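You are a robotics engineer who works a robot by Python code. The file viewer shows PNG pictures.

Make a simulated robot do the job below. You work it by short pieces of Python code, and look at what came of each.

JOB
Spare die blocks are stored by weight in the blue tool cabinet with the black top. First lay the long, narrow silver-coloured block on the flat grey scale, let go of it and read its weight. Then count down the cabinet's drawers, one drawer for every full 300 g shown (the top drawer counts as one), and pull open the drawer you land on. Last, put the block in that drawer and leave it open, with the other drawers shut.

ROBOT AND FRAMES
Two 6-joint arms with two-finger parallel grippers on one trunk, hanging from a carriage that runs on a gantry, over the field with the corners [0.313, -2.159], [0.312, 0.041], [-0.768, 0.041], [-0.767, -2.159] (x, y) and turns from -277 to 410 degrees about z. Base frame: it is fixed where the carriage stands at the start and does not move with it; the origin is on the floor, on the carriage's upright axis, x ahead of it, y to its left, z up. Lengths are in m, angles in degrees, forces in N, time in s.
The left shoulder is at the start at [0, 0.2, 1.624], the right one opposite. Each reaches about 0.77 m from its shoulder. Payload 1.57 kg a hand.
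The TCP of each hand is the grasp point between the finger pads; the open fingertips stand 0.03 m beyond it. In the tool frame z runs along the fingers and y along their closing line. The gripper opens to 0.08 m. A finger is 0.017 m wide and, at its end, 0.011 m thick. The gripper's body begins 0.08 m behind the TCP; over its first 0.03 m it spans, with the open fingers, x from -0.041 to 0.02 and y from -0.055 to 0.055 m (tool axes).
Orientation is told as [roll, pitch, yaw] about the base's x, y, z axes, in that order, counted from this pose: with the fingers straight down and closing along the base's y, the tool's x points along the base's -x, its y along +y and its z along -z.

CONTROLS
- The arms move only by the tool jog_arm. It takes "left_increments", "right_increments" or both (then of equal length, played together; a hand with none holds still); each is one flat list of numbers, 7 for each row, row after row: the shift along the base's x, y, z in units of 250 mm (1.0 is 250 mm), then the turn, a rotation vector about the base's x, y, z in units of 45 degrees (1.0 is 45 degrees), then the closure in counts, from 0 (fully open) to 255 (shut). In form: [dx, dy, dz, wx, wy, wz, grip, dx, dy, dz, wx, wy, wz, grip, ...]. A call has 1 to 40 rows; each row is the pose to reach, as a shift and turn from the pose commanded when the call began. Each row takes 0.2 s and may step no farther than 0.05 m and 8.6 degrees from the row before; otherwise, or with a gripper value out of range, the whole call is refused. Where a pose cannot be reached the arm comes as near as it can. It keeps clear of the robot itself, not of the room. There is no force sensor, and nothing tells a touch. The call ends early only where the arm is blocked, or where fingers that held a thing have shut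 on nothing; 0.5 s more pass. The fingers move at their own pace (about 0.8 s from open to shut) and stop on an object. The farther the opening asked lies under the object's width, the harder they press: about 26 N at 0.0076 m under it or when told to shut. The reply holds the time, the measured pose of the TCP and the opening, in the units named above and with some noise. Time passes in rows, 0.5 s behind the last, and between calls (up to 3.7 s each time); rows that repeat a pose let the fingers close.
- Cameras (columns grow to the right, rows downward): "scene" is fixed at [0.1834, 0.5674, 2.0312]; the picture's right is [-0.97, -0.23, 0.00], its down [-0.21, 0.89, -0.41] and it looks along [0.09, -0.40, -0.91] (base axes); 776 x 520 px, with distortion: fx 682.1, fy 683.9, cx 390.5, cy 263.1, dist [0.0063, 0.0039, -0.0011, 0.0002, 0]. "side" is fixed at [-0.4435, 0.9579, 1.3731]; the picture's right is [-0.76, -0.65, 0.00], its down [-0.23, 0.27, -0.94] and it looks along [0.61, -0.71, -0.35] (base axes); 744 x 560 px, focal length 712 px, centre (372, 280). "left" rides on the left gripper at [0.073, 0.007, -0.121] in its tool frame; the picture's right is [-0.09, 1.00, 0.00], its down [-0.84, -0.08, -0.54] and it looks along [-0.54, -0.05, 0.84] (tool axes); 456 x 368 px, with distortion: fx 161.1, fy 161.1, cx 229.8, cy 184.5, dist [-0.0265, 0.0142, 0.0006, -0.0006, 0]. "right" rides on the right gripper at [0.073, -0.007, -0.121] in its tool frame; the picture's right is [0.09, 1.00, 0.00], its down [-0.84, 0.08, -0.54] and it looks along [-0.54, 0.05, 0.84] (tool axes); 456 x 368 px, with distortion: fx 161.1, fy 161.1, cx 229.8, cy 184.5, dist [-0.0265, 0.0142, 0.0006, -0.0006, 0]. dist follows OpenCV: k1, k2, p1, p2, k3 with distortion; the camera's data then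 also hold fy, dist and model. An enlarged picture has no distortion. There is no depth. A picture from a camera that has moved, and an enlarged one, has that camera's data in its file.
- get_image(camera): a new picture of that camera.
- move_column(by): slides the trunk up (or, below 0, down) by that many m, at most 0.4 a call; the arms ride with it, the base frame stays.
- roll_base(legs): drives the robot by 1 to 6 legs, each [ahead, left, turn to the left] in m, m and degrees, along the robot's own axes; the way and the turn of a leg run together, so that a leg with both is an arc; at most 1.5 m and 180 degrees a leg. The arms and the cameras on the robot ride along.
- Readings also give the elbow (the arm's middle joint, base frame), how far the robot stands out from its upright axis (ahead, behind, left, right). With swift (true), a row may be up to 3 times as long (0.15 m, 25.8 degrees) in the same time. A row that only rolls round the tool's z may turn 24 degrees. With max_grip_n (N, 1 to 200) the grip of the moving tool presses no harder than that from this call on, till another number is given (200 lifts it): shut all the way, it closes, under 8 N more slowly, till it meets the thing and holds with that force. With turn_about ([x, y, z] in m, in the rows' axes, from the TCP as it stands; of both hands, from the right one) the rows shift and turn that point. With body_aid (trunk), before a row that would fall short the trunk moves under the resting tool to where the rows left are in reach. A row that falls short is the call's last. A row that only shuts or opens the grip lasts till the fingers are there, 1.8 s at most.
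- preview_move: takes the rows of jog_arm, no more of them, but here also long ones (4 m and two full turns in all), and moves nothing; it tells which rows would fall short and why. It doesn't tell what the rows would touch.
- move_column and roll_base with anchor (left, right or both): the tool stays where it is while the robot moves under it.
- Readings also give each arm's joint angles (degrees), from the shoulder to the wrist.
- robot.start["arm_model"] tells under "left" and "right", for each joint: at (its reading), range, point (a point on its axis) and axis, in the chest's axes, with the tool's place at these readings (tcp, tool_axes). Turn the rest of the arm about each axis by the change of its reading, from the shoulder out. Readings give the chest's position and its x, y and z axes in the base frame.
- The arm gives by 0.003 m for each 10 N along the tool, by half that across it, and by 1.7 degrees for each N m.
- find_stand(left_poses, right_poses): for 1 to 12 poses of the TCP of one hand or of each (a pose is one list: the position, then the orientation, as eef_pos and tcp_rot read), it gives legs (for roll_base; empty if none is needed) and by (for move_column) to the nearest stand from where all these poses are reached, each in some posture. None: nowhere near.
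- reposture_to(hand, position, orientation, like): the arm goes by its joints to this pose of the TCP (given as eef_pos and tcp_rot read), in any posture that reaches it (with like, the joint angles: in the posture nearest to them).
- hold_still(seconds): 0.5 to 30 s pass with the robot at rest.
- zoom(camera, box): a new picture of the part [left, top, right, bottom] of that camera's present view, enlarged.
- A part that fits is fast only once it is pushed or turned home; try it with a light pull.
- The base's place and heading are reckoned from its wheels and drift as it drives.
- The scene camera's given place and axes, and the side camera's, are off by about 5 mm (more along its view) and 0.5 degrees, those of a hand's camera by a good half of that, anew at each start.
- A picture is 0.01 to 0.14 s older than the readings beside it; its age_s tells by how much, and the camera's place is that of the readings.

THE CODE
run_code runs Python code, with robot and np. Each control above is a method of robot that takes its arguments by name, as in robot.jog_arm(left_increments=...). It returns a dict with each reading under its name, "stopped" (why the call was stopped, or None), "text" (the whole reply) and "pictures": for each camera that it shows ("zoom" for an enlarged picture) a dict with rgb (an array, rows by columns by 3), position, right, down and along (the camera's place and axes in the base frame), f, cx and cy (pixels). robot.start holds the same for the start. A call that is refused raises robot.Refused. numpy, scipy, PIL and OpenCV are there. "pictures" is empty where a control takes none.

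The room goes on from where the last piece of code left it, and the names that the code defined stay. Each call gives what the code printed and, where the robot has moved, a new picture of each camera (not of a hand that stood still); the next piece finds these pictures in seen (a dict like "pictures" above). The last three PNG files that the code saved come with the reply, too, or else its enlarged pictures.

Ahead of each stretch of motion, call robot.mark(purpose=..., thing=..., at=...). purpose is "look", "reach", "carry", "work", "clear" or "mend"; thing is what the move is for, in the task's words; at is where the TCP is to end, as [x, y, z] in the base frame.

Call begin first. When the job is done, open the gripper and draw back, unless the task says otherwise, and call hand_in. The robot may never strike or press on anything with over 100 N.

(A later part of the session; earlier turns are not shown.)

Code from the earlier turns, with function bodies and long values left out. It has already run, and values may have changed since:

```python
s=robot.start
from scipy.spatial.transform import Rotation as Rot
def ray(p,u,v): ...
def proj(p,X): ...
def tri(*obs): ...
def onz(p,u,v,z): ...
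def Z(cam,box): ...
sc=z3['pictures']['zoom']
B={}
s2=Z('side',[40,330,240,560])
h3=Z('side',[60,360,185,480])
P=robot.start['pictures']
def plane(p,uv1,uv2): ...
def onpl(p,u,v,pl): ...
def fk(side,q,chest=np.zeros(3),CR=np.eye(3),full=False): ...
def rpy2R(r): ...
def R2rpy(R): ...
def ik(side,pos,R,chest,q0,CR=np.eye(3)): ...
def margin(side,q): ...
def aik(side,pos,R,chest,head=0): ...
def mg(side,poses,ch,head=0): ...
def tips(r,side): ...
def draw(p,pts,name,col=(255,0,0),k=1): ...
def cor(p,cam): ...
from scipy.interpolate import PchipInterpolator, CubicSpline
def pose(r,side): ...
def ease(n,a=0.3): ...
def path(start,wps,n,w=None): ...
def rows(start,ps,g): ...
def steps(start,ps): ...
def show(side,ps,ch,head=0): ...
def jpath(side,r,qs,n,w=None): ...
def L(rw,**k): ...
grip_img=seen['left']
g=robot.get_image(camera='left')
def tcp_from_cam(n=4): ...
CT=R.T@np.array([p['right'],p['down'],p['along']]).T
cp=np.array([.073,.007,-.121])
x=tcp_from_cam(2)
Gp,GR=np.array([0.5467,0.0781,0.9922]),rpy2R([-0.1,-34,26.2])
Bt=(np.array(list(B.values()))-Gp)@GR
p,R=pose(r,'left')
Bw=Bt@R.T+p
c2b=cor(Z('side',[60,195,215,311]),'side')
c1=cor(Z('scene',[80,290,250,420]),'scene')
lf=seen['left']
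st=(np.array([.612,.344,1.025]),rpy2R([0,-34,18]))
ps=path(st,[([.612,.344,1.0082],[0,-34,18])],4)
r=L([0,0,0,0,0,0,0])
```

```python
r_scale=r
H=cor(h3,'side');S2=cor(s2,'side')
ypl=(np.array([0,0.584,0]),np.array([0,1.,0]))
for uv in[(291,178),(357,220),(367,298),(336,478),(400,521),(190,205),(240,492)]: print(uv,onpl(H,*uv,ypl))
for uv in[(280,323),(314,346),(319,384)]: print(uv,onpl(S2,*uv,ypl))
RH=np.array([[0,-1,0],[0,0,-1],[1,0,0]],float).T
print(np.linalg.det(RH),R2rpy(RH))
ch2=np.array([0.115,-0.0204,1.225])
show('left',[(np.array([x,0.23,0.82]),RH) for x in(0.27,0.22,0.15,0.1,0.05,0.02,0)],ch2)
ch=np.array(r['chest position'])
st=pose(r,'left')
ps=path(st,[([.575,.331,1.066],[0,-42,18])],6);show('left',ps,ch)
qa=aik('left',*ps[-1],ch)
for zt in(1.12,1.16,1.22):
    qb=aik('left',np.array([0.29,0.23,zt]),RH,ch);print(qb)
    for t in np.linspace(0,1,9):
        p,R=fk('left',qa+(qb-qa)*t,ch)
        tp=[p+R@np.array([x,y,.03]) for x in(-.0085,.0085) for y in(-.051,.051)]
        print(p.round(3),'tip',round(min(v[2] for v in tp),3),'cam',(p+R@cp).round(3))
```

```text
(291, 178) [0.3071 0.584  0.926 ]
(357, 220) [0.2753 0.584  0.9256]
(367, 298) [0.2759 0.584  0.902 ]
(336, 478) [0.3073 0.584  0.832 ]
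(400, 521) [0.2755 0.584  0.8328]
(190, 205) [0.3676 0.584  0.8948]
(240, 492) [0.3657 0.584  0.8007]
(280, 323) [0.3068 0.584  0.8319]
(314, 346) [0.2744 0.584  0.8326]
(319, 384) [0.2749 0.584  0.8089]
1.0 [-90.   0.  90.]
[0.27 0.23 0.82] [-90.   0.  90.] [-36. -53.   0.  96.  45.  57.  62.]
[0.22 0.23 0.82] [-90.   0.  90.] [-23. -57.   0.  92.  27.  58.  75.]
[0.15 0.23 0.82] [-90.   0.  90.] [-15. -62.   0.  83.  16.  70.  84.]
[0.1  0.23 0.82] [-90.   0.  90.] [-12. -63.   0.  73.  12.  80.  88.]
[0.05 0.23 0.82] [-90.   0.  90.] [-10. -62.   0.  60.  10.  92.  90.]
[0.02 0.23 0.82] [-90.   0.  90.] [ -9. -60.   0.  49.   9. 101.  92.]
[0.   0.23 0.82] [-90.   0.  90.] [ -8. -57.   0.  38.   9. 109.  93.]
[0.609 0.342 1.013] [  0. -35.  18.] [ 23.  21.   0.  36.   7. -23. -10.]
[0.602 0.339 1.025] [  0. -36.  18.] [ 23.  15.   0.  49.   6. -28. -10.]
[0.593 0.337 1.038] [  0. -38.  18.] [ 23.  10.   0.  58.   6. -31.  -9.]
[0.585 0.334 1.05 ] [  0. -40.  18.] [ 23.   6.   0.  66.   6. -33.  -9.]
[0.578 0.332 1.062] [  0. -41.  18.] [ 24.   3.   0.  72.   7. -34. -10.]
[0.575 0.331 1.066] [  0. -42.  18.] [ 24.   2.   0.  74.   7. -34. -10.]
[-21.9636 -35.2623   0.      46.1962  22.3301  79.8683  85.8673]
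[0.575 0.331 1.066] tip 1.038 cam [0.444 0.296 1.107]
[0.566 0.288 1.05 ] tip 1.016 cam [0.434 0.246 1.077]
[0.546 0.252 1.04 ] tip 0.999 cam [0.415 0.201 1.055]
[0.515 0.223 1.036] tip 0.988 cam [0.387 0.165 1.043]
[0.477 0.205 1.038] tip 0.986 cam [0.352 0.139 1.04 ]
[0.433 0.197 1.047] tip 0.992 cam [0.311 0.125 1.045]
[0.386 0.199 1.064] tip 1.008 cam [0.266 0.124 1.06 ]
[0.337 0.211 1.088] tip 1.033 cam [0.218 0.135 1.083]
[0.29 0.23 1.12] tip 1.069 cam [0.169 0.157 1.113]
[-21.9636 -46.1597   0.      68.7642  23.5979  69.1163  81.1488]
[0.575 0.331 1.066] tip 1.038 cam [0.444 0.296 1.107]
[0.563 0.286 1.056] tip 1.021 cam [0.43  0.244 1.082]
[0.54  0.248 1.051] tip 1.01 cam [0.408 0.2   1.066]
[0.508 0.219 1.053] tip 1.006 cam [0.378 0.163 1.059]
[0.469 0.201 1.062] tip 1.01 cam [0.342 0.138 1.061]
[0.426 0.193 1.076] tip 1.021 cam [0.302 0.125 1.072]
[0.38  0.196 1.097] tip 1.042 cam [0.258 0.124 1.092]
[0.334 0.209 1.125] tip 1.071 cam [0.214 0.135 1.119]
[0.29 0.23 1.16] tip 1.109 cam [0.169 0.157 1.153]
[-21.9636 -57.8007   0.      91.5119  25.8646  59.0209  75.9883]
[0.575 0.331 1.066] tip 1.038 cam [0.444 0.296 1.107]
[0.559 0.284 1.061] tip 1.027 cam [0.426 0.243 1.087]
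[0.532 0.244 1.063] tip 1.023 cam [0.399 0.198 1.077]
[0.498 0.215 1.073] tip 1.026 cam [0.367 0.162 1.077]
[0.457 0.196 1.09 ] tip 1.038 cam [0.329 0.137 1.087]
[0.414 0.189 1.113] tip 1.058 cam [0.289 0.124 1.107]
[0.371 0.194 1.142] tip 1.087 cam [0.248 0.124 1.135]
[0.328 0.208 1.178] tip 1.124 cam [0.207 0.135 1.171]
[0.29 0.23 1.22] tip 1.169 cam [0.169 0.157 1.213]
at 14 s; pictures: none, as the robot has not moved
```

```python
robot.mark(purpose='clear',thing='long, narrow silver-coloured block',at=[.575,.331,1.066])
r=L(rows(st,ps,0))
zz=Z('scene',[80,290,250,420])
qb=aik('left',np.array([0.29,0.23,1.22]),RH,ch)
robot.mark(purpose='reach',thing='second drawer from the top',at=[.27,.23,.82])
r=robot.reposture_to(hand='left',position=[0.29,0.23,1.22],orientation=[-90,0,90],like=[float(v) for v in qb]);print(r['text'])
Z('scene',[80,290,250,420]);
```

```text
{'stopped': None, 'time': 15.3, 'left_eef_pos': [0.5767, 0.331, 1.0652], 'left_tcp_rot': [-0.1, -42.0, 18.2], 'left_finger_gap': 0.0801, 'left_joint angles': [23.9, 1.9, 0.0, 74.3, 6.6, -34.6, -9.5], 'chest position': [0.191, -0.0204, 1.6239]}
time: 17.8
left_eef_pos: [0.2904, 0.2302, 1.2202]
left_tcp_rot: [-89.8, -0.1, 90.0]
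left_finger_gap: 0.0801
left_joint angles: [-22.0, -58.1, 0.0, 91.9, 26.2, 58.8, 75.8]
left_elbow: [-0.03, 0.2702, 1.4365]
right_eef_pos: [0.2521, -0.2137, 0.9046]
right_tcp_rot: [0.0, 0.0, -0.3]
right_finger_gap: 0.08
right_joint angles: [-5.9, -19.6, 0.0, 61.3, 0.1, -41.7, 5.8]
right_elbow: [0.1206, -0.2259, 1.3267]
trunk travel left (down, up): [-0.623, 0.013]
robot x, y, heading: [0.1918, -0.0205, -0.4]
stands out: [0.276, 0.295, 0.351, 0.269]
chest position: [0.1911, -0.0204, 1.6237]
chest axes: [[1.0, -0.004, 0.0], [0.004, 1.0, 0.0], [0.0, 0.0, 1.0]]
at 18 s; pictures: scene, left, side, 054_zoom.png, 056_zoom.png
```

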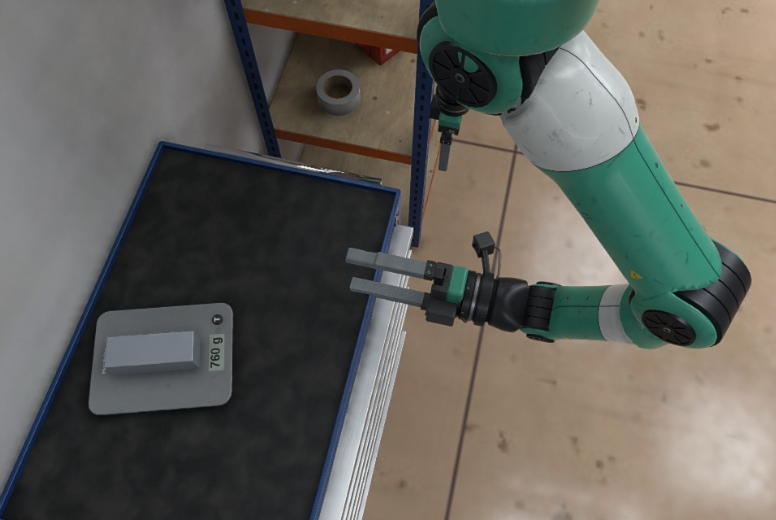

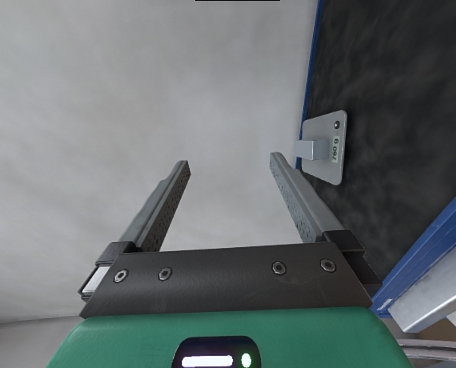

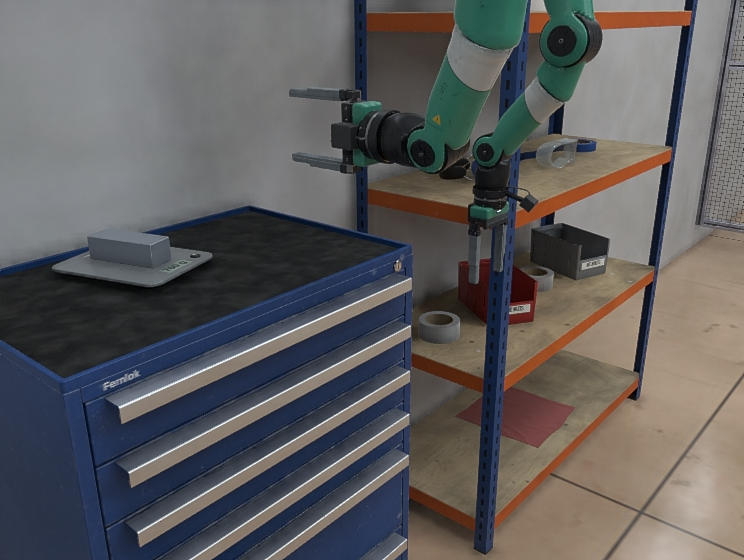

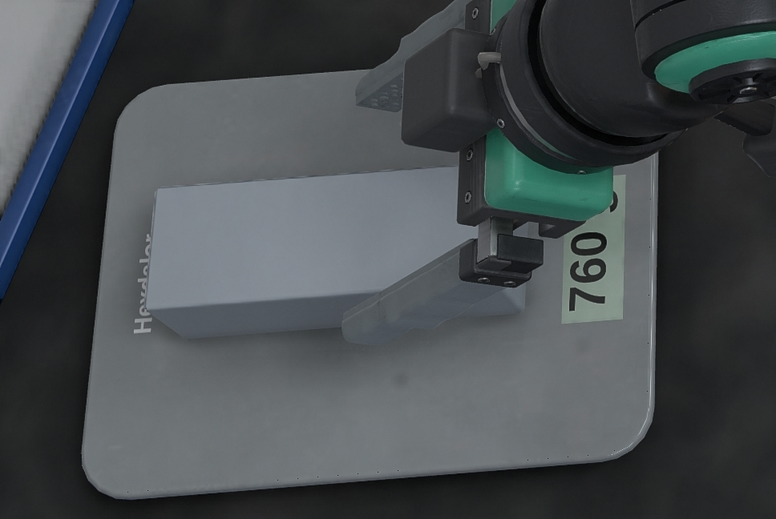

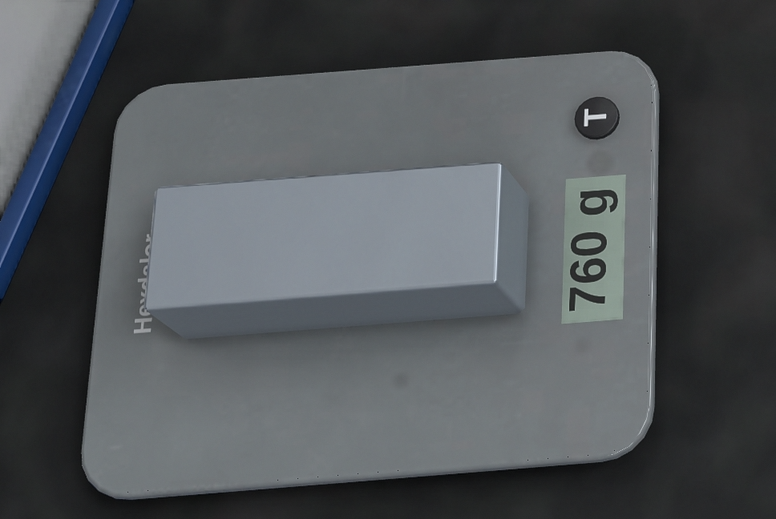

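```python
blk_scene=cor(Z('scene',[80,290,250,420]),'scene');blk_side=cor(Z('side',[60,195,215,311]),'side')
r=robot.roll_base(legs=[[-0.076,0,0]]);print(r['text'])
assert r['stopped'] is None and r['left_eef_pos'][0]<0.225
r=robot.move_column(by=-0.4);print(r['text'])
rail=np.array([[x,y,z] for y in np.arange(0.12,0.36,0.02) for x,z in((.275,.832),(.275,.809),(.307,.832))])
c2=cor(Z('side',[270,310,420,423]),'side');draw(c2,np.r_[rail,tips(r,'left')],'c2.png')
c3=Z('left',[130,60,330,220]);draw(c3,np.r_[rail,tips(r,'left')],'c3.png',k=2)
```

```text
time: 19.1
left_eef_pos: [0.2162, 0.2305, 1.2202]
left_tcp_rot: [-89.9, -0.1, 90.0]
left_finger_gap: 0.0801
left_joint angles: [-21.7, -58.0, 0.0, 91.7, 25.9, 58.9, 75.9]
left_elbow: [-0.104, 0.268, 1.4333]
right_eef_pos: [0.1777, -0.2125, 0.9042]
right_tcp_rot: [0.0, 0.0, -0.4]
right_finger_gap: 0.08
right_joint angles: [-5.9, -19.6, 0.0, 61.3, 0.0, -41.7, 5.9]
right_elbow: [0.0489, -0.2266, 1.3295]
trunk travel left (down, up): [-0.623, 0.013]
robot x, y, heading: [0.1146, -0.0243, -0.3]
stands out: [0.276, 0.295, 0.349, 0.269]
chest position: [0.1168, -0.0206, 1.6244]
chest axes: [[1.0, -0.0047, 0.0], [0.0047, 1.0, 0.0], [0.0, 0.0, 1.0]]
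time: 24.4
left_eef_pos: [0.2157, 0.2295, 0.8198]
left_tcp_rot: [-89.9, -0.1, 90.0]
left_finger_gap: 0.0801
left_joint angles: [-21.6, -58.1, 0.0, 92.0, 25.9, 58.7, 75.8]
left_elbow: [-0.1055, 0.2685, 1.0314]
right_eef_pos: [0.1749, -0.2141, 0.5041]
right_tcp_rot: [0.0, 0.0, -0.4]
right_finger_gap: 0.08
right_joint angles: [-5.9, -19.8, 0.0, 61.7, 0.0, -41.9, 5.9]
right_elbow: [0.0438, -0.228, 0.926]
trunk travel left (down, up): [-0.223, 0.413]
robot x, y, heading: [0.1144, -0.0243, -0.3]
stands out: [0.276, 0.296, 0.349, 0.269]
chest position: [0.115, -0.0201, 1.2226]
chest axes: [[1.0, -0.0047, 0.0], [0.0047, 1.0, 0.0], [0.0, 0.0, 1.0]]
at 24 s; pictures: scene, right, left, side, c2.png, c3.png
```

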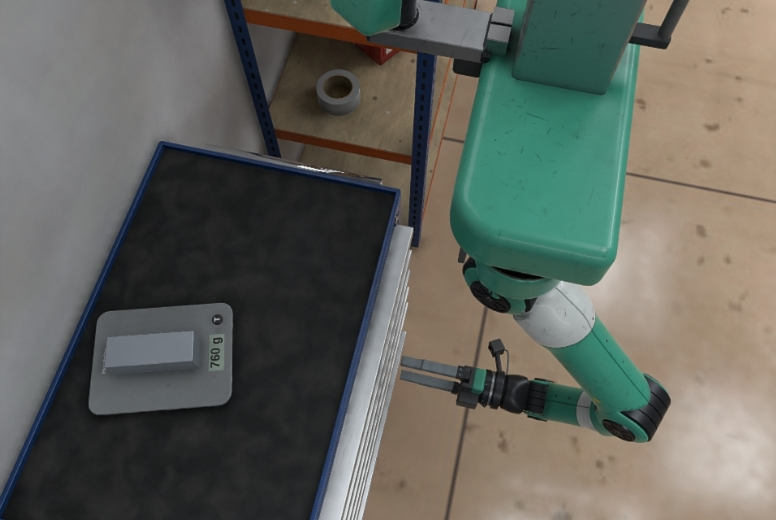

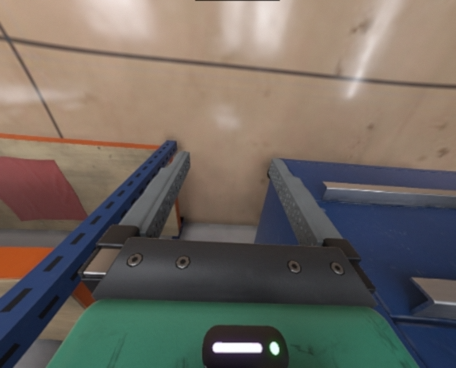

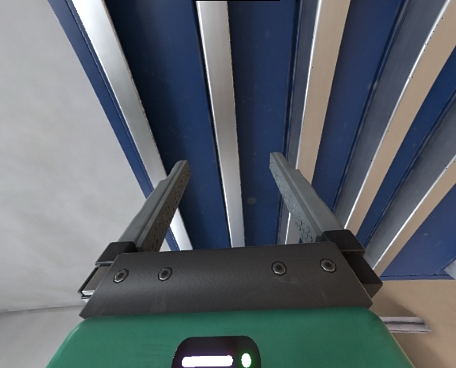

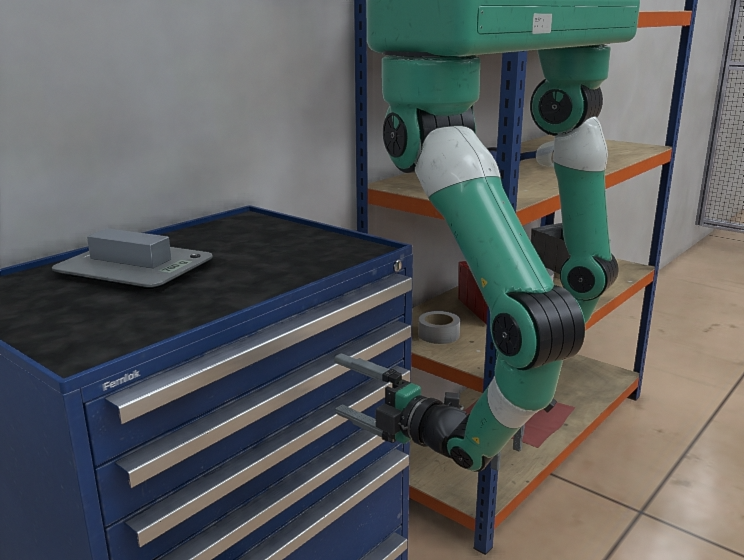

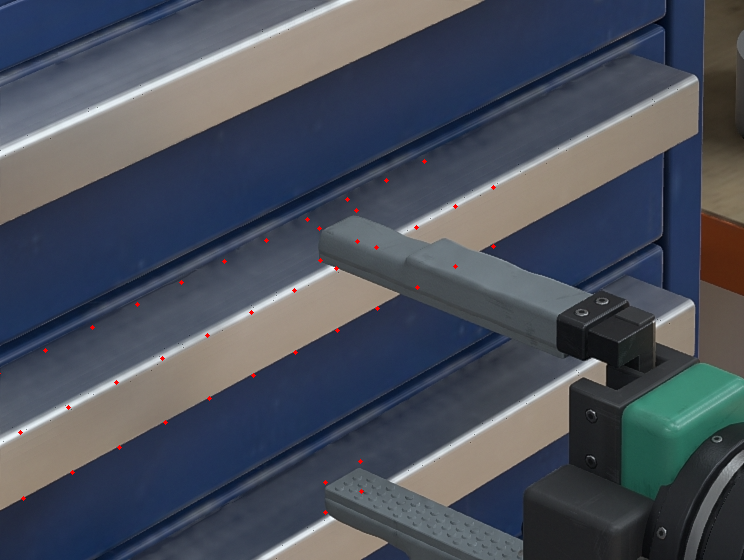

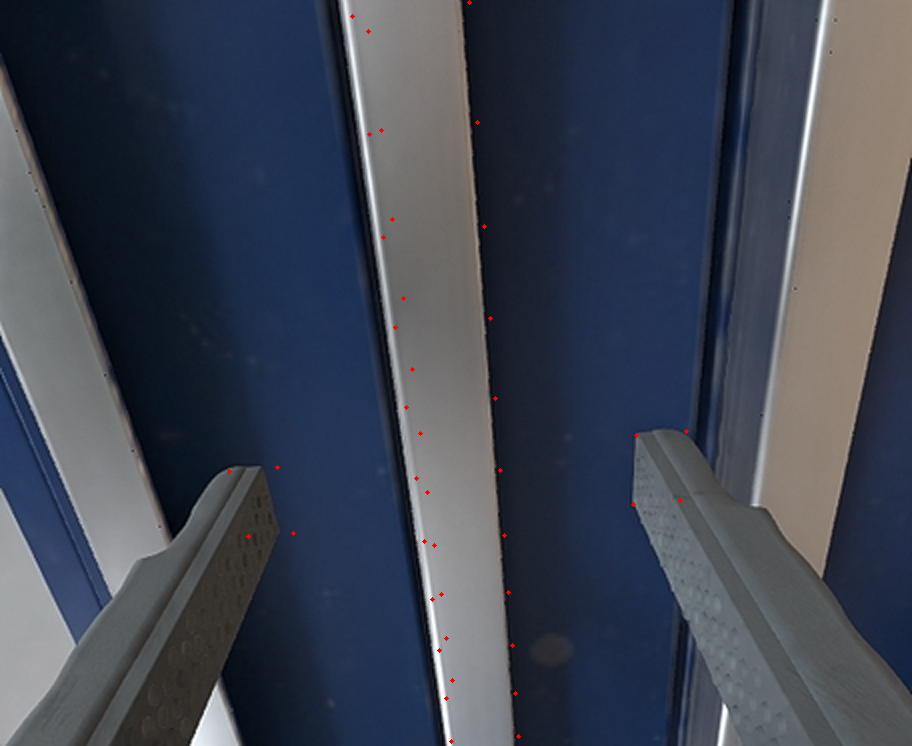

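```python
st=pose(r,'left')
ps=path(st,[([.268,.23,.8207],RH)],5);ps+=[ps[-1]]
robot.mark(purpose='reach',thing='second drawer from the top',at=[.268,.23,.8207])
r=L(rows(st,ps,[20,45,70,90,100,255]))
c2=cor(Z('side',[270,310,420,423]),'side');c3=Z('left',[130,60,330,220])
```

```text
{'stopped': None, 'time': 26.4, 'left_eef_pos': [0.2682, 0.2293, 0.8221], 'left_tcp_rot': [-90.1, 0.0, 89.8], 'left_finger_gap': 0.0238, 'left_joint angles': [-33.7, -53.7, 0.0, 96.5, 42.4, 55.8, 62.7], 'chest position': [0.115, -0.0201, 1.2227]}
at 26 s; pictures: scene, left, side, 067_zoom.png, 068_zoom.png
```

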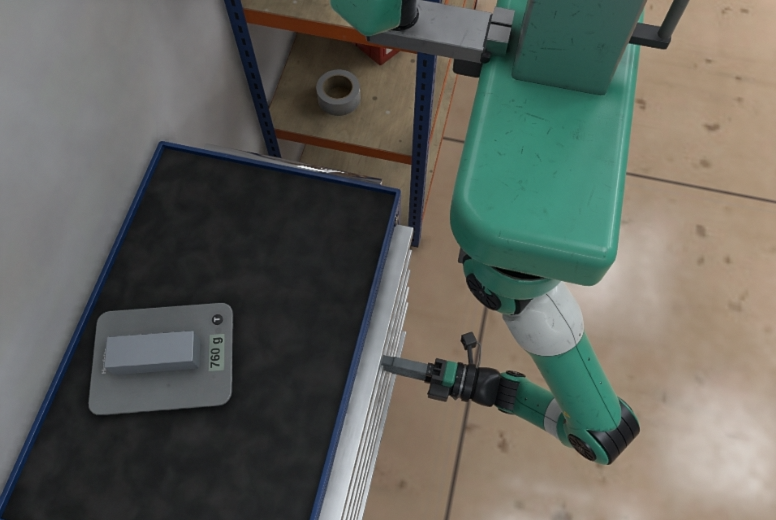

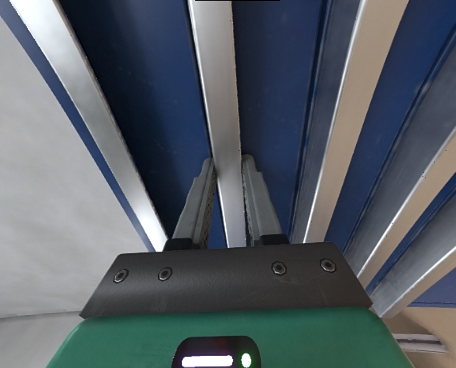

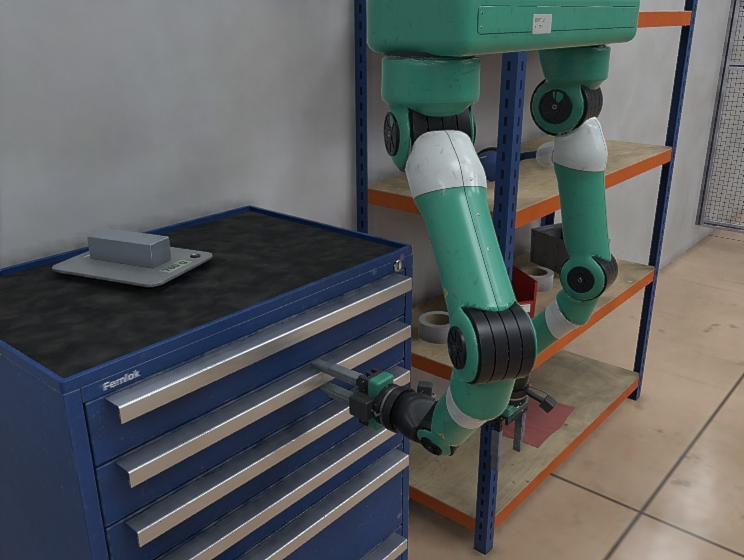

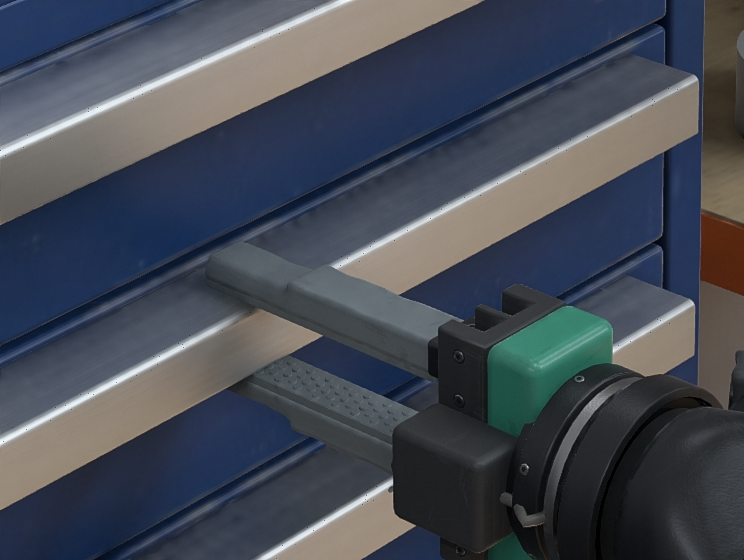

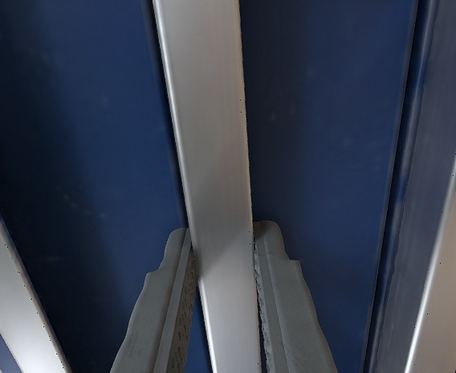

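```python
st=pose(r,'left')
ps=path(st,[(st[0]+[-0.25,0,0],st[1])],20)
robot.mark(purpose='work',thing='second drawer from the top',at=list(ps[-1][0]))
r=L(rows(st,ps,255))
c3=Z('left',[130,60,330,220])
```

```text
{'stopped': None, 'time': 30.9, 'left_eef_pos': [0.021, 0.2281, 0.8232], 'left_tcp_rot': [-90.7, 0.0, 89.6], 'left_finger_gap': 0.0238, 'left_joint angles': [-8.9, -60.2, 0.0, 48.9, 8.9, 101.9, 91.7], 'chest position': [0.1167, -0.0205, 1.2243]}
at 31 s; pictures: scene, left, side, 072_zoom.png
```

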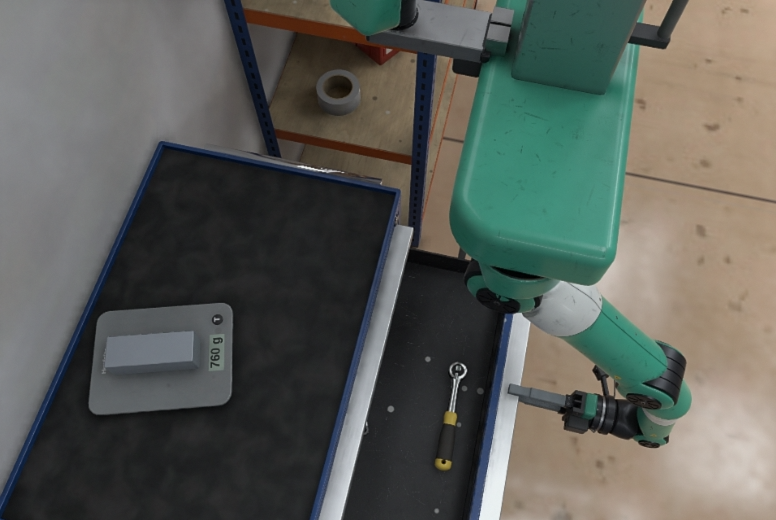

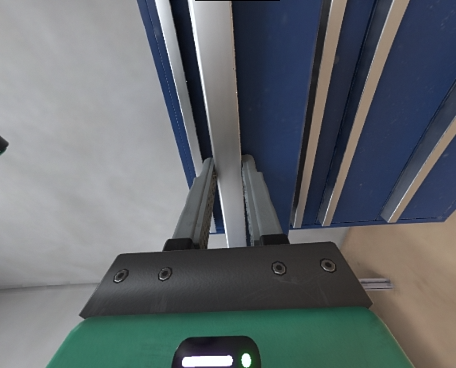

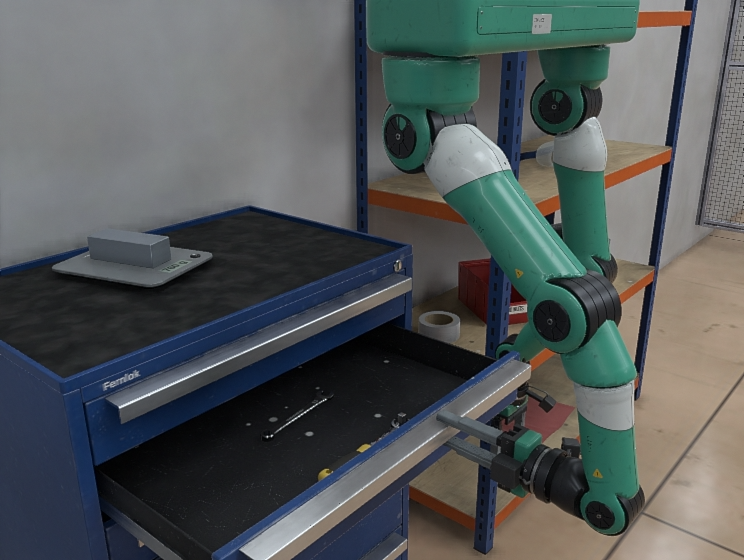

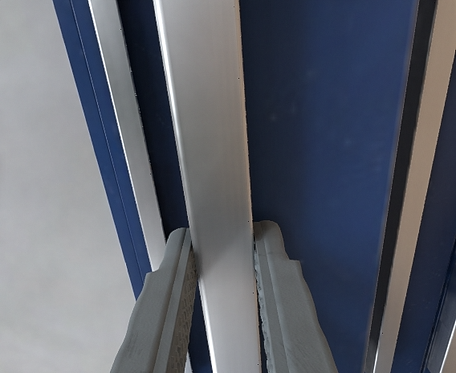

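```python
d1=cor(Z('scene',[330,340,560,494]),'scene');d2=cor(Z('side',[230,350,430,500]),'side');d3=cor(Z('side',[80,400,293,560]),'side')
```

```text
at 31 s; pictures: 074_zoom.png, 075_zoom.png, 076_zoom.png
```

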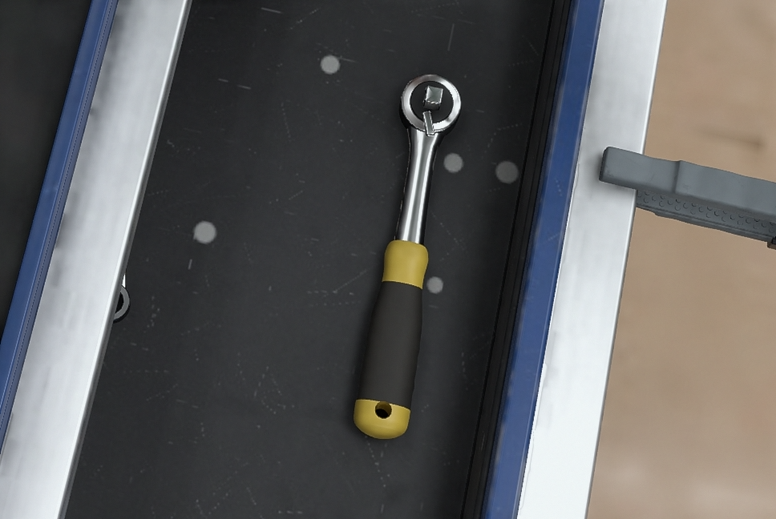

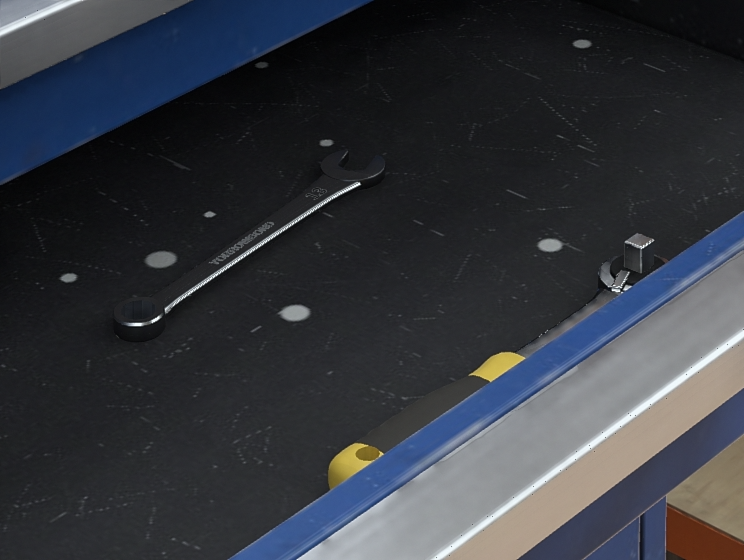

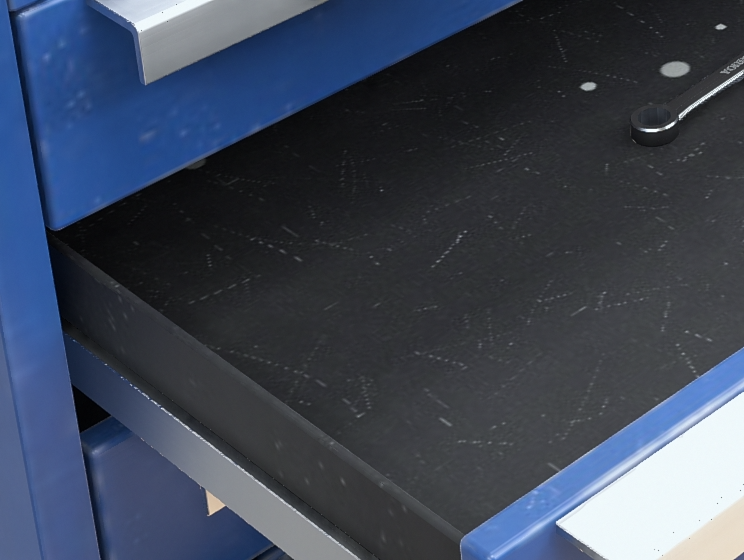

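```python
for k,(p,q) in {'spot1':((205,232),(295,313)),'spot2':((330,64),(550,245)),'ratchet sq':((434,94),(640,240)),'ratchet hole':((383,409),(368,453))}.items(): print(k,*tri((d1,*p),(d2,*q)))
print('spanner',onz(d2,139,330,0.756),onz(d2,355,172,0.756))
print('ratchet end',onz(d1,380,439,0.77),onz(d1,353,415,0.77))
print('front panel',onz(d1,484,500,0.838),onz(d1,520,500,0.838),onz(d1,463,500,0.756))
print('side wall',[onz(d3,*uv,0.82) for uv in((60,238),(460,533))], onz(d3,462,540,0.838))
print('left wall',onz(seen['scene'],440,253,0.82),onz(seen['scene'],440,267,0.756))
B2=[]
for p,q in (((157,189),(226,163)),((500,163),(523,201)),((496,282),(434,243)),((146,308),(131,200))):
    X,e=tri((blk_scene,*p),(blk_side,*q));B2.append(X);print(X,e)
B2=np.array(B2);print(B2.mean(0),np.degrees(np.arctan2(*(B2[3]-B2[2])[[1,0]])),np.degrees(np.arctan2(*(B2[0]-B2[1])[[1,0]])))
```

```text
spot1 [0.25  0.295 0.756] [0.0009, 0.0009]
spot2 [0.2027 0.1849 0.7563] [0.0008, 0.0008]
ratchet sq [0.1426 0.1982 0.7888] [0.0007, 0.0007]
ratchet hole [0.1357 0.3696 0.7804] [0.0007, 0.0007]
spanner [0.2899 0.345  0.756 ] [0.3117 0.1934 0.756 ]
ratchet end [0.1342 0.3841 0.77  ] [0.1506 0.3753 0.77  ]
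front panel [0.0808 0.4107 0.838 ] [0.0635 0.4065 0.838 ] [0.0846 0.4025 0.756 ]
side wall [array([0.3307, 0.5968, 0.82  ]), array([0.0935, 0.597 , 0.82  ])] [0.0731 0.6102 0.838 ]
left wall [ 0.2199 -0.0063  0.82  ] [ 0.2155 -0.0057  0.756 ]
[0.692  0.3437 1.0152] [0.0011, 0.0011]
[0.5653 0.3032 1.0164] [0.0009, 0.0009]
[0.5507 0.3488 1.0152] [0.0007, 0.0007]
[0.6775 0.3891 1.0146] [0.001, 0.001]
[0.6214 0.3462 1.0154] 17.634736119524874 17.726430174724623
at 31 s; pictures: none, as the robot has not moved
```

```python
st=pose(r,'left');ch=np.array(r['chest position'])
Rb=Rot.from_euler('y',5,degrees=True).as_matrix()@RH
back=path(st,[([-0.022,.228,.823],Rb)],4);show('left',back,ch)
qa=aik('left',*back[-1],ch)
G2=np.array([.6115,.343,1.0095])
for zc in(1.55,1.56,1.57):
  for tilt in(34,38):
    print(zc,tilt,aik('left',G2,rpy2R([0,-tilt,17.7]),np.r_[ch[:2],zc]))
ch3=np.r_[ch[:2],1.555]
for pre,tl in(([.575,.331,1.066],45),([.56,.327,1.09],55),([.54,.32,1.11],62)):
    qb=aik('left',np.array(pre),rpy2R([0,-tl,17.7]),ch3);print(qb)
    for t in np.linspace(0,1,11):
        p,R=fk('left',qa+(qb-qa)*t,ch3)
        tp=[p+R@np.array([x,y,.03]) for x in(-.0085,.0085) for y in(-.051,.051)]
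        print(p.round(3),'tip',min(tp,key=lambda v:v[2]).round(3),'cam',(p+R@cp).round(3))
```

```text
[0.014 0.228 0.823] [-90.   0.  90.] [ -9. -61.   0.  48.   9. 102.  92.]
[-0.     0.228  0.823] [-88.   0.  90.] [ -8. -61.   0.  45.   8. 104.  92.]
[-0.015  0.228  0.823] [-86.   0.  90.] [ -8. -61.   0.  42.   8. 105.  93.]
[-0.022  0.228  0.823] [-85.   0.  90.] [ -8. -61.   0.  40.   8. 106.  93.]
1.55 34 [ 18.5267  31.4693   0.      38.1878   0.7929 -35.6624  -1.3296]
1.55 38 [ 18.5541  28.4878   0.      41.2103   1.0006 -31.7052  -1.5244]
1.56 34 [ 18.5267  34.3811   0.      29.6904   0.9224 -30.0775  -1.4836]
1.56 38 [ 18.5541  30.9461   0.      33.7793   1.169  -26.7332  -1.7172]
1.57 34 None
1.57 38 [ 18.5541  36.2898   0.      19.8242   1.6906 -18.1244  -2.2799]
[ 18.6505  10.7739   0.      77.9601   0.9721 -43.7421  -1.3745]
[-0.022  0.228  1.154] tip [0.003 0.236 1.1  ] cam [-0.143  0.155  1.157]
[0.039 0.214 1.09 ] tip [0.061 0.214 1.034] cam [-0.08   0.138  1.092]
[0.107 0.204 1.037] tip [0.124 0.211 0.98 ] cam [-0.012  0.127  1.039]
[0.178 0.199 0.997] tip [0.191 0.214 0.941] cam [0.059 0.124 0.998]
[0.251 0.2   0.971] tip [0.259 0.222 0.915] cam [0.129 0.128 0.972]
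[0.322 0.208 0.957] tip [0.327 0.236 0.905] cam [0.198 0.14  0.96 ]
[0.39  0.222 0.957] tip [0.391 0.257 0.908] cam [0.263 0.16  0.962]
[0.451 0.243 0.969] tip [0.45  0.283 0.925] cam [0.321 0.187 0.979]
[0.503 0.269 0.992] tip [0.501 0.314 0.953] cam [0.371 0.22  1.008]
[0.545 0.299 1.025] tip [0.543 0.349 0.992] cam [0.412 0.257 1.049]
[0.575 0.331 1.066] tip [0.605 0.287 1.039] cam [0.442 0.296 1.1  ]
[ 18.939    2.8056   0.      86.7938   1.7867 -34.6188  -2.1812]
[-0.022  0.228  1.154] tip [0.003 0.236 1.1  ] cam [-0.143  0.155  1.157]
[0.037 0.215 1.096] tip [0.06  0.214 1.041] cam [-0.082  0.139  1.097]
[0.103 0.205 1.05 ] tip [0.122 0.213 0.994] cam [-0.016  0.128  1.047]
[0.172 0.201 1.016] tip [0.187 0.216 0.96 ] cam [0.053 0.124 1.01 ]
[0.242 0.202 0.994] tip [0.254 0.224 0.939] cam [0.121 0.128 0.986]
[0.311 0.209 0.984] tip [0.32  0.239 0.932] cam [0.188 0.14  0.975]
[0.377 0.223 0.985] tip [0.383 0.259 0.938] cam [0.25  0.16  0.977]
[0.436 0.243 0.998] tip [0.44  0.285 0.956] cam [0.307 0.186 0.991]
[0.488 0.267 1.021] tip [0.491 0.314 0.984] cam [0.355 0.217 1.017]
[0.529 0.296 1.052] tip [0.532 0.347 1.021] cam [0.394 0.253 1.054]
[0.56  0.327 1.09 ] tip [0.594 0.284 1.066] cam [0.424 0.291 1.1  ]
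[ 18.9808  -3.9178   0.      93.5541   2.4363 -27.6635  -2.7594]
[-0.022  0.228  1.154] tip [0.003 0.236 1.1  ] cam [-0.143  0.155  1.157]
[0.035 0.215 1.102] tip [0.059 0.215 1.047] cam [-0.084  0.139  1.101]
[0.098 0.206 1.06 ] tip [0.119 0.214 1.005] cam [-0.02   0.129  1.054]
[0.165 0.202 1.03 ] tip [0.182 0.217 0.975] cam [0.046 0.125 1.02 ]
[0.233 0.203 1.011] tip [0.247 0.226 0.958] cam [0.113 0.129 0.997]
[0.299 0.21  1.004] tip [0.311 0.24  0.954] cam [0.177 0.14  0.987]
[0.362 0.223 1.008] tip [0.371 0.26  0.961] cam [0.237 0.159 0.989]
[0.419 0.241 1.021] tip [0.427 0.284 0.98 ] cam [0.291 0.184 1.002]
[0.469 0.264 1.044] tip [0.475 0.312 1.008] cam [0.338 0.214 1.027]
[0.51  0.291 1.074] tip [0.515 0.343 1.045] cam [0.376 0.248 1.06 ]
[0.54 0.32 1.11] tip [0.577 0.278 1.088] cam [0.404 0.284 1.102]
at 31 s; pictures: none, as the robot has not moved
```

```python
robot.mark(purpose='clear',thing='second drawer from the top',at=[-0.022,.228,.823])
r=L(rows(st,[st]+back,[110,80,50,20,0]))
assert r['stopped'] is None and r['left_eef_pos'][0]<-0.015
c1=cor(Z('scene',[470,340,620,440]),'scene');draw(c1,tips(r,'left'),'c1.png')
```

```text
{'stopped': None, 'time': 32.8, 'left_eef_pos': [-0.0236, 0.2297, 0.821], 'left_tcp_rot': [-84.7, 0.0, 90.5], 'left_finger_gap': 0.0799, 'left_joint angles': [-7.3, -60.9, 0.0, 38.8, 8.5, 106.4, 93.2], 'chest position': [0.1157, -0.0191, 1.2238]}
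at 33 s; pictures: scene, left, side, c1.png
```

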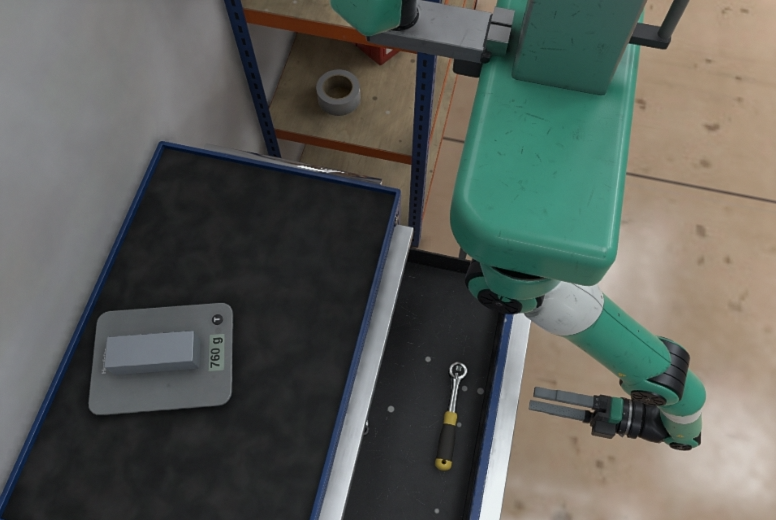

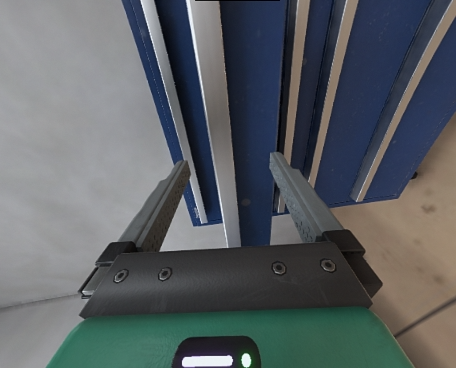

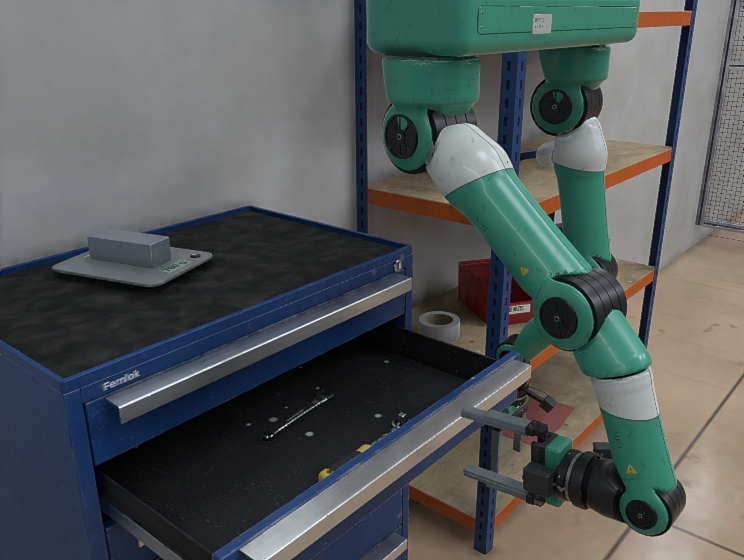

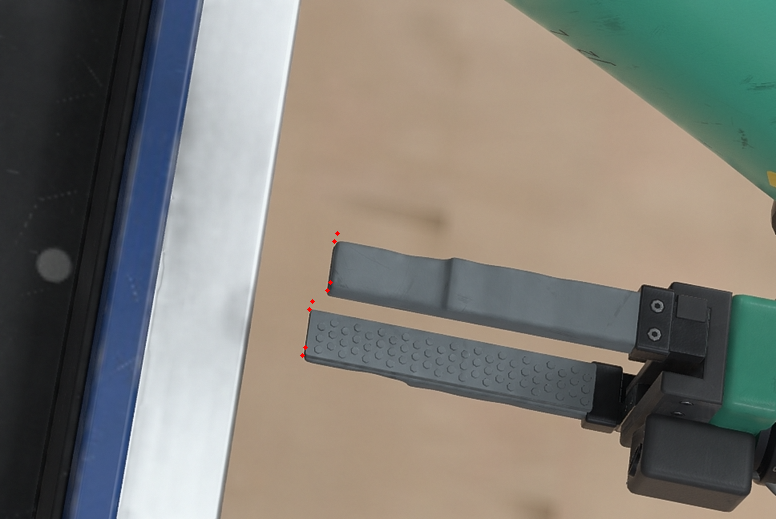

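```python
robot.mark(purpose='reach',thing='long, narrow silver-coloured block',at=list(G2))
r=robot.move_column(by=0.33);print(r['text'])
ch=np.array([0.116,-0.0202,r['chest position'][2]]);CR=np.array(r['chest axes']).T;hd=-0.27
st=pose(r,'left');q0=np.array(r['left_joint angles'])
print('model',fk('left',q0,ch,CR)[0])
sh=ch+CR@np.array([0,.1996,0])
def par2pose(v):
    rr,dz,j1,phi,side,roll=v
    Rz=Rot.from_euler('z',j1,degrees=True).as_matrix()
    R=Rot.from_euler('z',j1+side,degrees=True).as_matrix()@rpy2R([0,-phi,0])@Rot.from_euler('z',-roll,degrees=True).as_matrix()
    return sh+Rz@np.array([rr,0,-dz])+0.225*R[:,2],R
def pose2par(p,R):
    w=p-0.225*R[:,2]-sh;j1=np.degrees(np.arctan2(w[1],w[0]));rr=np.hypot(*w[:2])
    if abs(j1)>100: j1-=180*np.sign(j1);rr=-rr
    phi=np.degrees(np.arccos(-R[2,2]));az=np.degrees(np.arctan2(R[1,2],R[0,2]))
    M=rpy2R([0,-phi,az]).T@R
    return np.array([rr,-w[2],j1,phi,az-j1,-np.degrees(np.arctan2(M[1,0],M[0,0]))])
v0=pose2par(*st);v1=pose2par(G2,rpy2R([0,-34,17.7]));print(v0,v1)
V=np.array([v0,[-0.24,0.423,-3,83,4,80],[-0.1,0.42,2,80,1,60],[0,0.41,6,76,0,45],[0.15,0.378,13,67,0,20],[0.27,0.347,17.8,53,0,2],[0.33,0.337,18.2,44,-0.3,0],v1])
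PP=[par2pose(v) for v in V];Ls=[np.linalg.norm(b[0]-a[0]) for a,b in zip(PP,PP[1:])];Ls=np.array(Ls)*[1,1,1,1,1.15,1.5,1.4]
u=np.r_[0,np.cumsum(Ls)]/np.sum(Ls);F=PchipInterpolator(u,V)
for n in range(24,32):
    vs=F(ease(n,0.22));ps=[par2pose(v) for v in vs];q6=np.array([aik('left',*p,ch,hd)[5] for p in ps])
    i=np.argmax(vs[:,0]>0);j=np.argmax(q6<0)
    print(n,steps(st,ps),vs[i-1:i+1,0],q6[j-1:j+1])
```

```text
time: 37.6
left_eef_pos: [-0.0249, 0.2306, 1.1495]
left_tcp_rot: [-84.6, 0.0, 90.5]
left_finger_gap: 0.0799
left_joint angles: [-7.4, -61.1, 0.0, 39.0, 8.5, 106.4, 93.2]
left_elbow: [-0.1311, 0.2127, 1.378]
right_eef_pos: [0.177, -0.2145, 0.834]
right_tcp_rot: [0.0, 0.0, -0.4]
right_finger_gap: 0.08
right_joint angles: [-5.8, -19.7, 0.0, 61.5, 0.0, -41.8, 5.8]
right_elbow: [0.0425, -0.226, 1.255]
trunk travel left (down, up): [-0.553, 0.083]
robot x, y, heading: [0.1143, -0.0243, -0.3]
stands out: [0.276, 0.406, 0.29, 0.269]
chest position: [0.1156, -0.0202, 1.5522]
chest axes: [[1.0, -0.0047, 0.0], [0.0047, 1.0, 0.0], [0.0, 0.0, 1.0]]
model [-0.0243  0.2306  1.15  ]
[-0.3691  0.3815 -7.6666 84.6     8.1666 90.    ] [ 0.3951  0.3562 18.4965 34.     -0.7965 -0.    ]
24 (np.float64(0.0398), np.float64(8.17)) [-0.0291  0.0116] [ 0.4315 -7.9865]
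25 (np.float64(0.0382), np.float64(7.73)) [-0.0079  0.0313] [ 5.2973 -2.9865]
26 (np.float64(0.0367), np.float64(7.46)) [-0.026   0.0116] [ 1.7617 -6.0833]
27 (np.float64(0.0354), np.float64(7.28)) [-0.0065  0.0299] [ 6.2304 -1.4753]
28 (np.float64(0.0341), np.float64(6.97)) [-0.0233  0.0116] [ 2.9029 -4.4359]
29 (np.float64(0.033), np.float64(6.7)) [-0.0053  0.0286] [ 7.0354 -0.1645]
30 (np.float64(0.0318), np.float64(6.56)) [-0.021   0.0116] [ 3.8983 -2.9892]
31 (np.float64(0.0308), np.float64(6.33)) [-0.0042  0.0275] [ 0.9861 -5.5924]
at 38 s; pictures: scene, right, left, side
```

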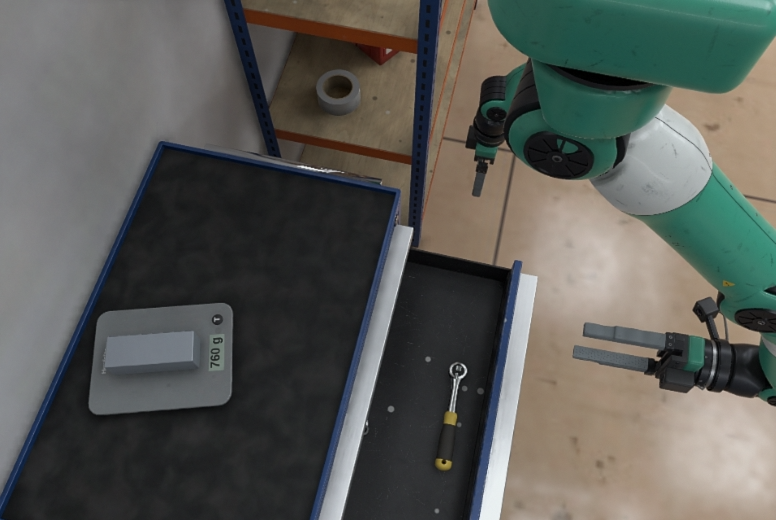

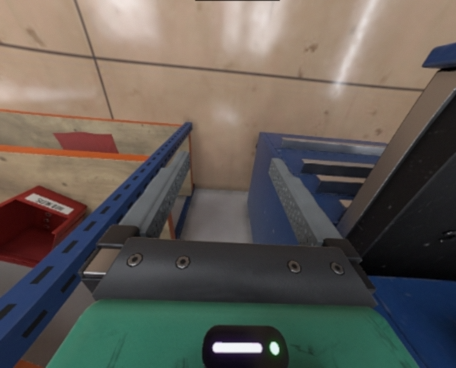

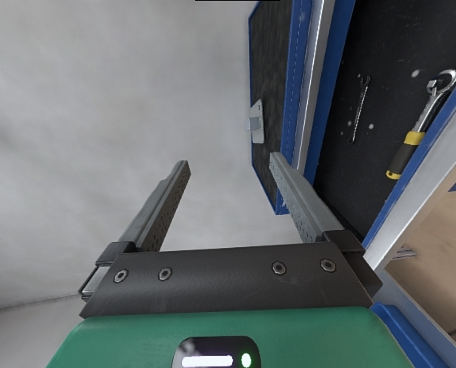

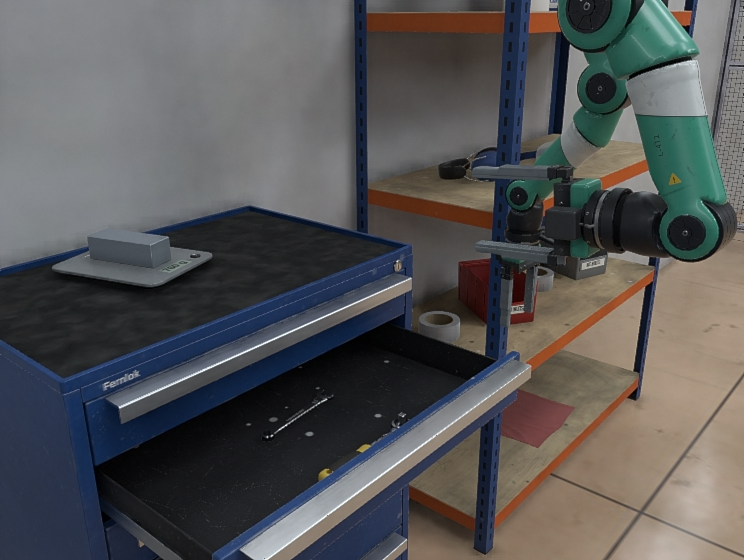

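```python
for n in range(20,28):
    vs=F(ease(n,0.22)*u[-2]);ps=[par2pose(v) for v in vs];q6=np.array([aik('left',*p,ch,hd)[5] for p in ps])
    i=np.argmax(vs[:,0]>0);j=np.argmax(q6<0)
    print(n,steps(st,ps),vs[i-1:i+1,0],q6[j-1:j+1],robot.preview_move(left_increments=rows(st,ps,0))['text'])
vs=F(ease(22,0.22)*u[-2]);ps=[par2pose(v) for v in vs];show('left',ps,ch,hd)
```

```text
20 (np.float64(0.0429), np.float64(8.53)) [-0.029  0.015] [ 7.7627 -1.5971] left hand would fall short: row 11, 13 (row 11: the arm can't take that pose from this posture; short by 0.014 m and 2.0 degrees; another posture of the arm reaches the last pose; with body_aid the robot looks for a place from which the rows are in reach)
21 (np.float64(0.0408), np.float64(8.26)) [-0.0081  0.0339] [ 4.1705 -4.6333] left hand would fall short: row 12 (row 12: the arm can't take that pose from this posture; short by 0.038 m and 6.0 degrees; another posture of the arm reaches the last pose; with body_aid the robot looks for a place from which the rows are in reach)
22 (np.float64(0.039), np.float64(8.0)) [-0.029   0.0109] [ 0.928  -7.3488] every row is in reach
23 (np.float64(0.0373), np.float64(7.64)) [-0.0099  0.0284] [ 6.1153 -2.0006] every row is in reach
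24 (np.float64(0.0357), np.float64(7.22)) [-0.029   0.0076] [ 3.0435 -4.6456] left hand would fall short: row 13 (row 13: the arm can't take that pose from this posture; short by 0.007 m and 1.0 degrees; another posture of the arm reaches the last pose; with body_aid the robot looks for a place from which the rows are in reach)
25 (np.float64(0.0343), np.float64(6.99)) [-0.0114  0.0238] [ 0.2455 -7.0346] every row is in reach
26 (np.float64(0.033), np.float64(6.8)) [-0.029   0.0048] [ 4.8526 -2.3086] every row is in reach
27 (np.float64(0.0318), np.float64(6.54)) [-0.0127  0.0199] [ 2.1762 -4.6461] every row is in reach
[-0.022  0.229  1.148] [-85.  -0.  90.] [ -7. -61.   0.  39.   8. 106.  93.]
[-0.009  0.225  1.141] [-84.  -1.  90.] [ -7. -61.   0.  43.   8. 102.  92.]
[0.013 0.217 1.129] [-84.  -2.  90.] [ -6. -61.   0.  48.   7.  96.  89.]
[0.043 0.208 1.115] [-84.  -5.  90.] [ -5. -60.   0.  55.   6.  89.  86.]
[0.078 0.2   1.105] [-83.  -8.  90.] [ -4. -59.   0.  62.   5.  80.  82.]
[0.115 0.194 1.101] [-83. -12.  90.] [ -2. -59.   0.  71.   4.  71.  78.]
[0.153 0.189 1.099] [-82. -17.  89.] [ -1. -58.   0.  78.   3.  62.  72.]
[0.192 0.187 1.096] [-80. -22.  88.] [  1. -55.   0.  84.   2.  53.  66.]
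[0.23  0.187 1.094] [-79. -28.  87.] [  2. -53.   0.  89.   2.  44.  60.]
[0.269 0.19  1.091] [-77. -34.  86.] [  3. -49.   0.  92.   1.  35.  55.]
[0.307 0.196 1.089] [-74. -39.  84.] [  5. -45.   0.  95.   0.  27.  49.]
[0.344 0.205 1.087] [-69. -45.  82.] [  7. -40.   0.  97.  -0.  18.  43.]
[0.381 0.218 1.087] [-63. -50.  77.] [  9. -35.   0.  99.  -0.   9.  37.]
[0.417 0.234 1.087] [-55. -55.  71.] [ 11. -29.   0.  99.  -0.   1.  30.]
[0.451 0.252 1.087] [-44. -59.  61.] [ 12. -23.   0.  99.   0.  -7.  23.]
[0.482 0.271 1.085] [-31. -60.  48.] [ 14. -16.   0.  97.   0. -15.  16.]
[0.51  0.292 1.08 ] [-15. -59.  34.] [ 16. -10.   0.  94.   0. -24.   9.]
[0.534 0.311 1.073] [ -5. -55.  23.] [ 18.  -3.   0.  89.   0. -31.   3.]
[0.556 0.321 1.066] [ -1. -51.  20.] [ 18.   4.   0.  84.   0. -37.   1.]
[0.57  0.327 1.059] [ -0. -47.  18.] [ 18.   9.   0.  78.   0. -41.  -0.]
[0.577 0.33  1.055] [ -0. -45.  18.] [ 18.  12.   0.  75.   0. -42.  -0.]
[0.579 0.331 1.053] [ -0. -44.  18.] [ 18.  12.   0.  74.   0. -42.  -0.]
at 38 s; pictures: scene, side
```

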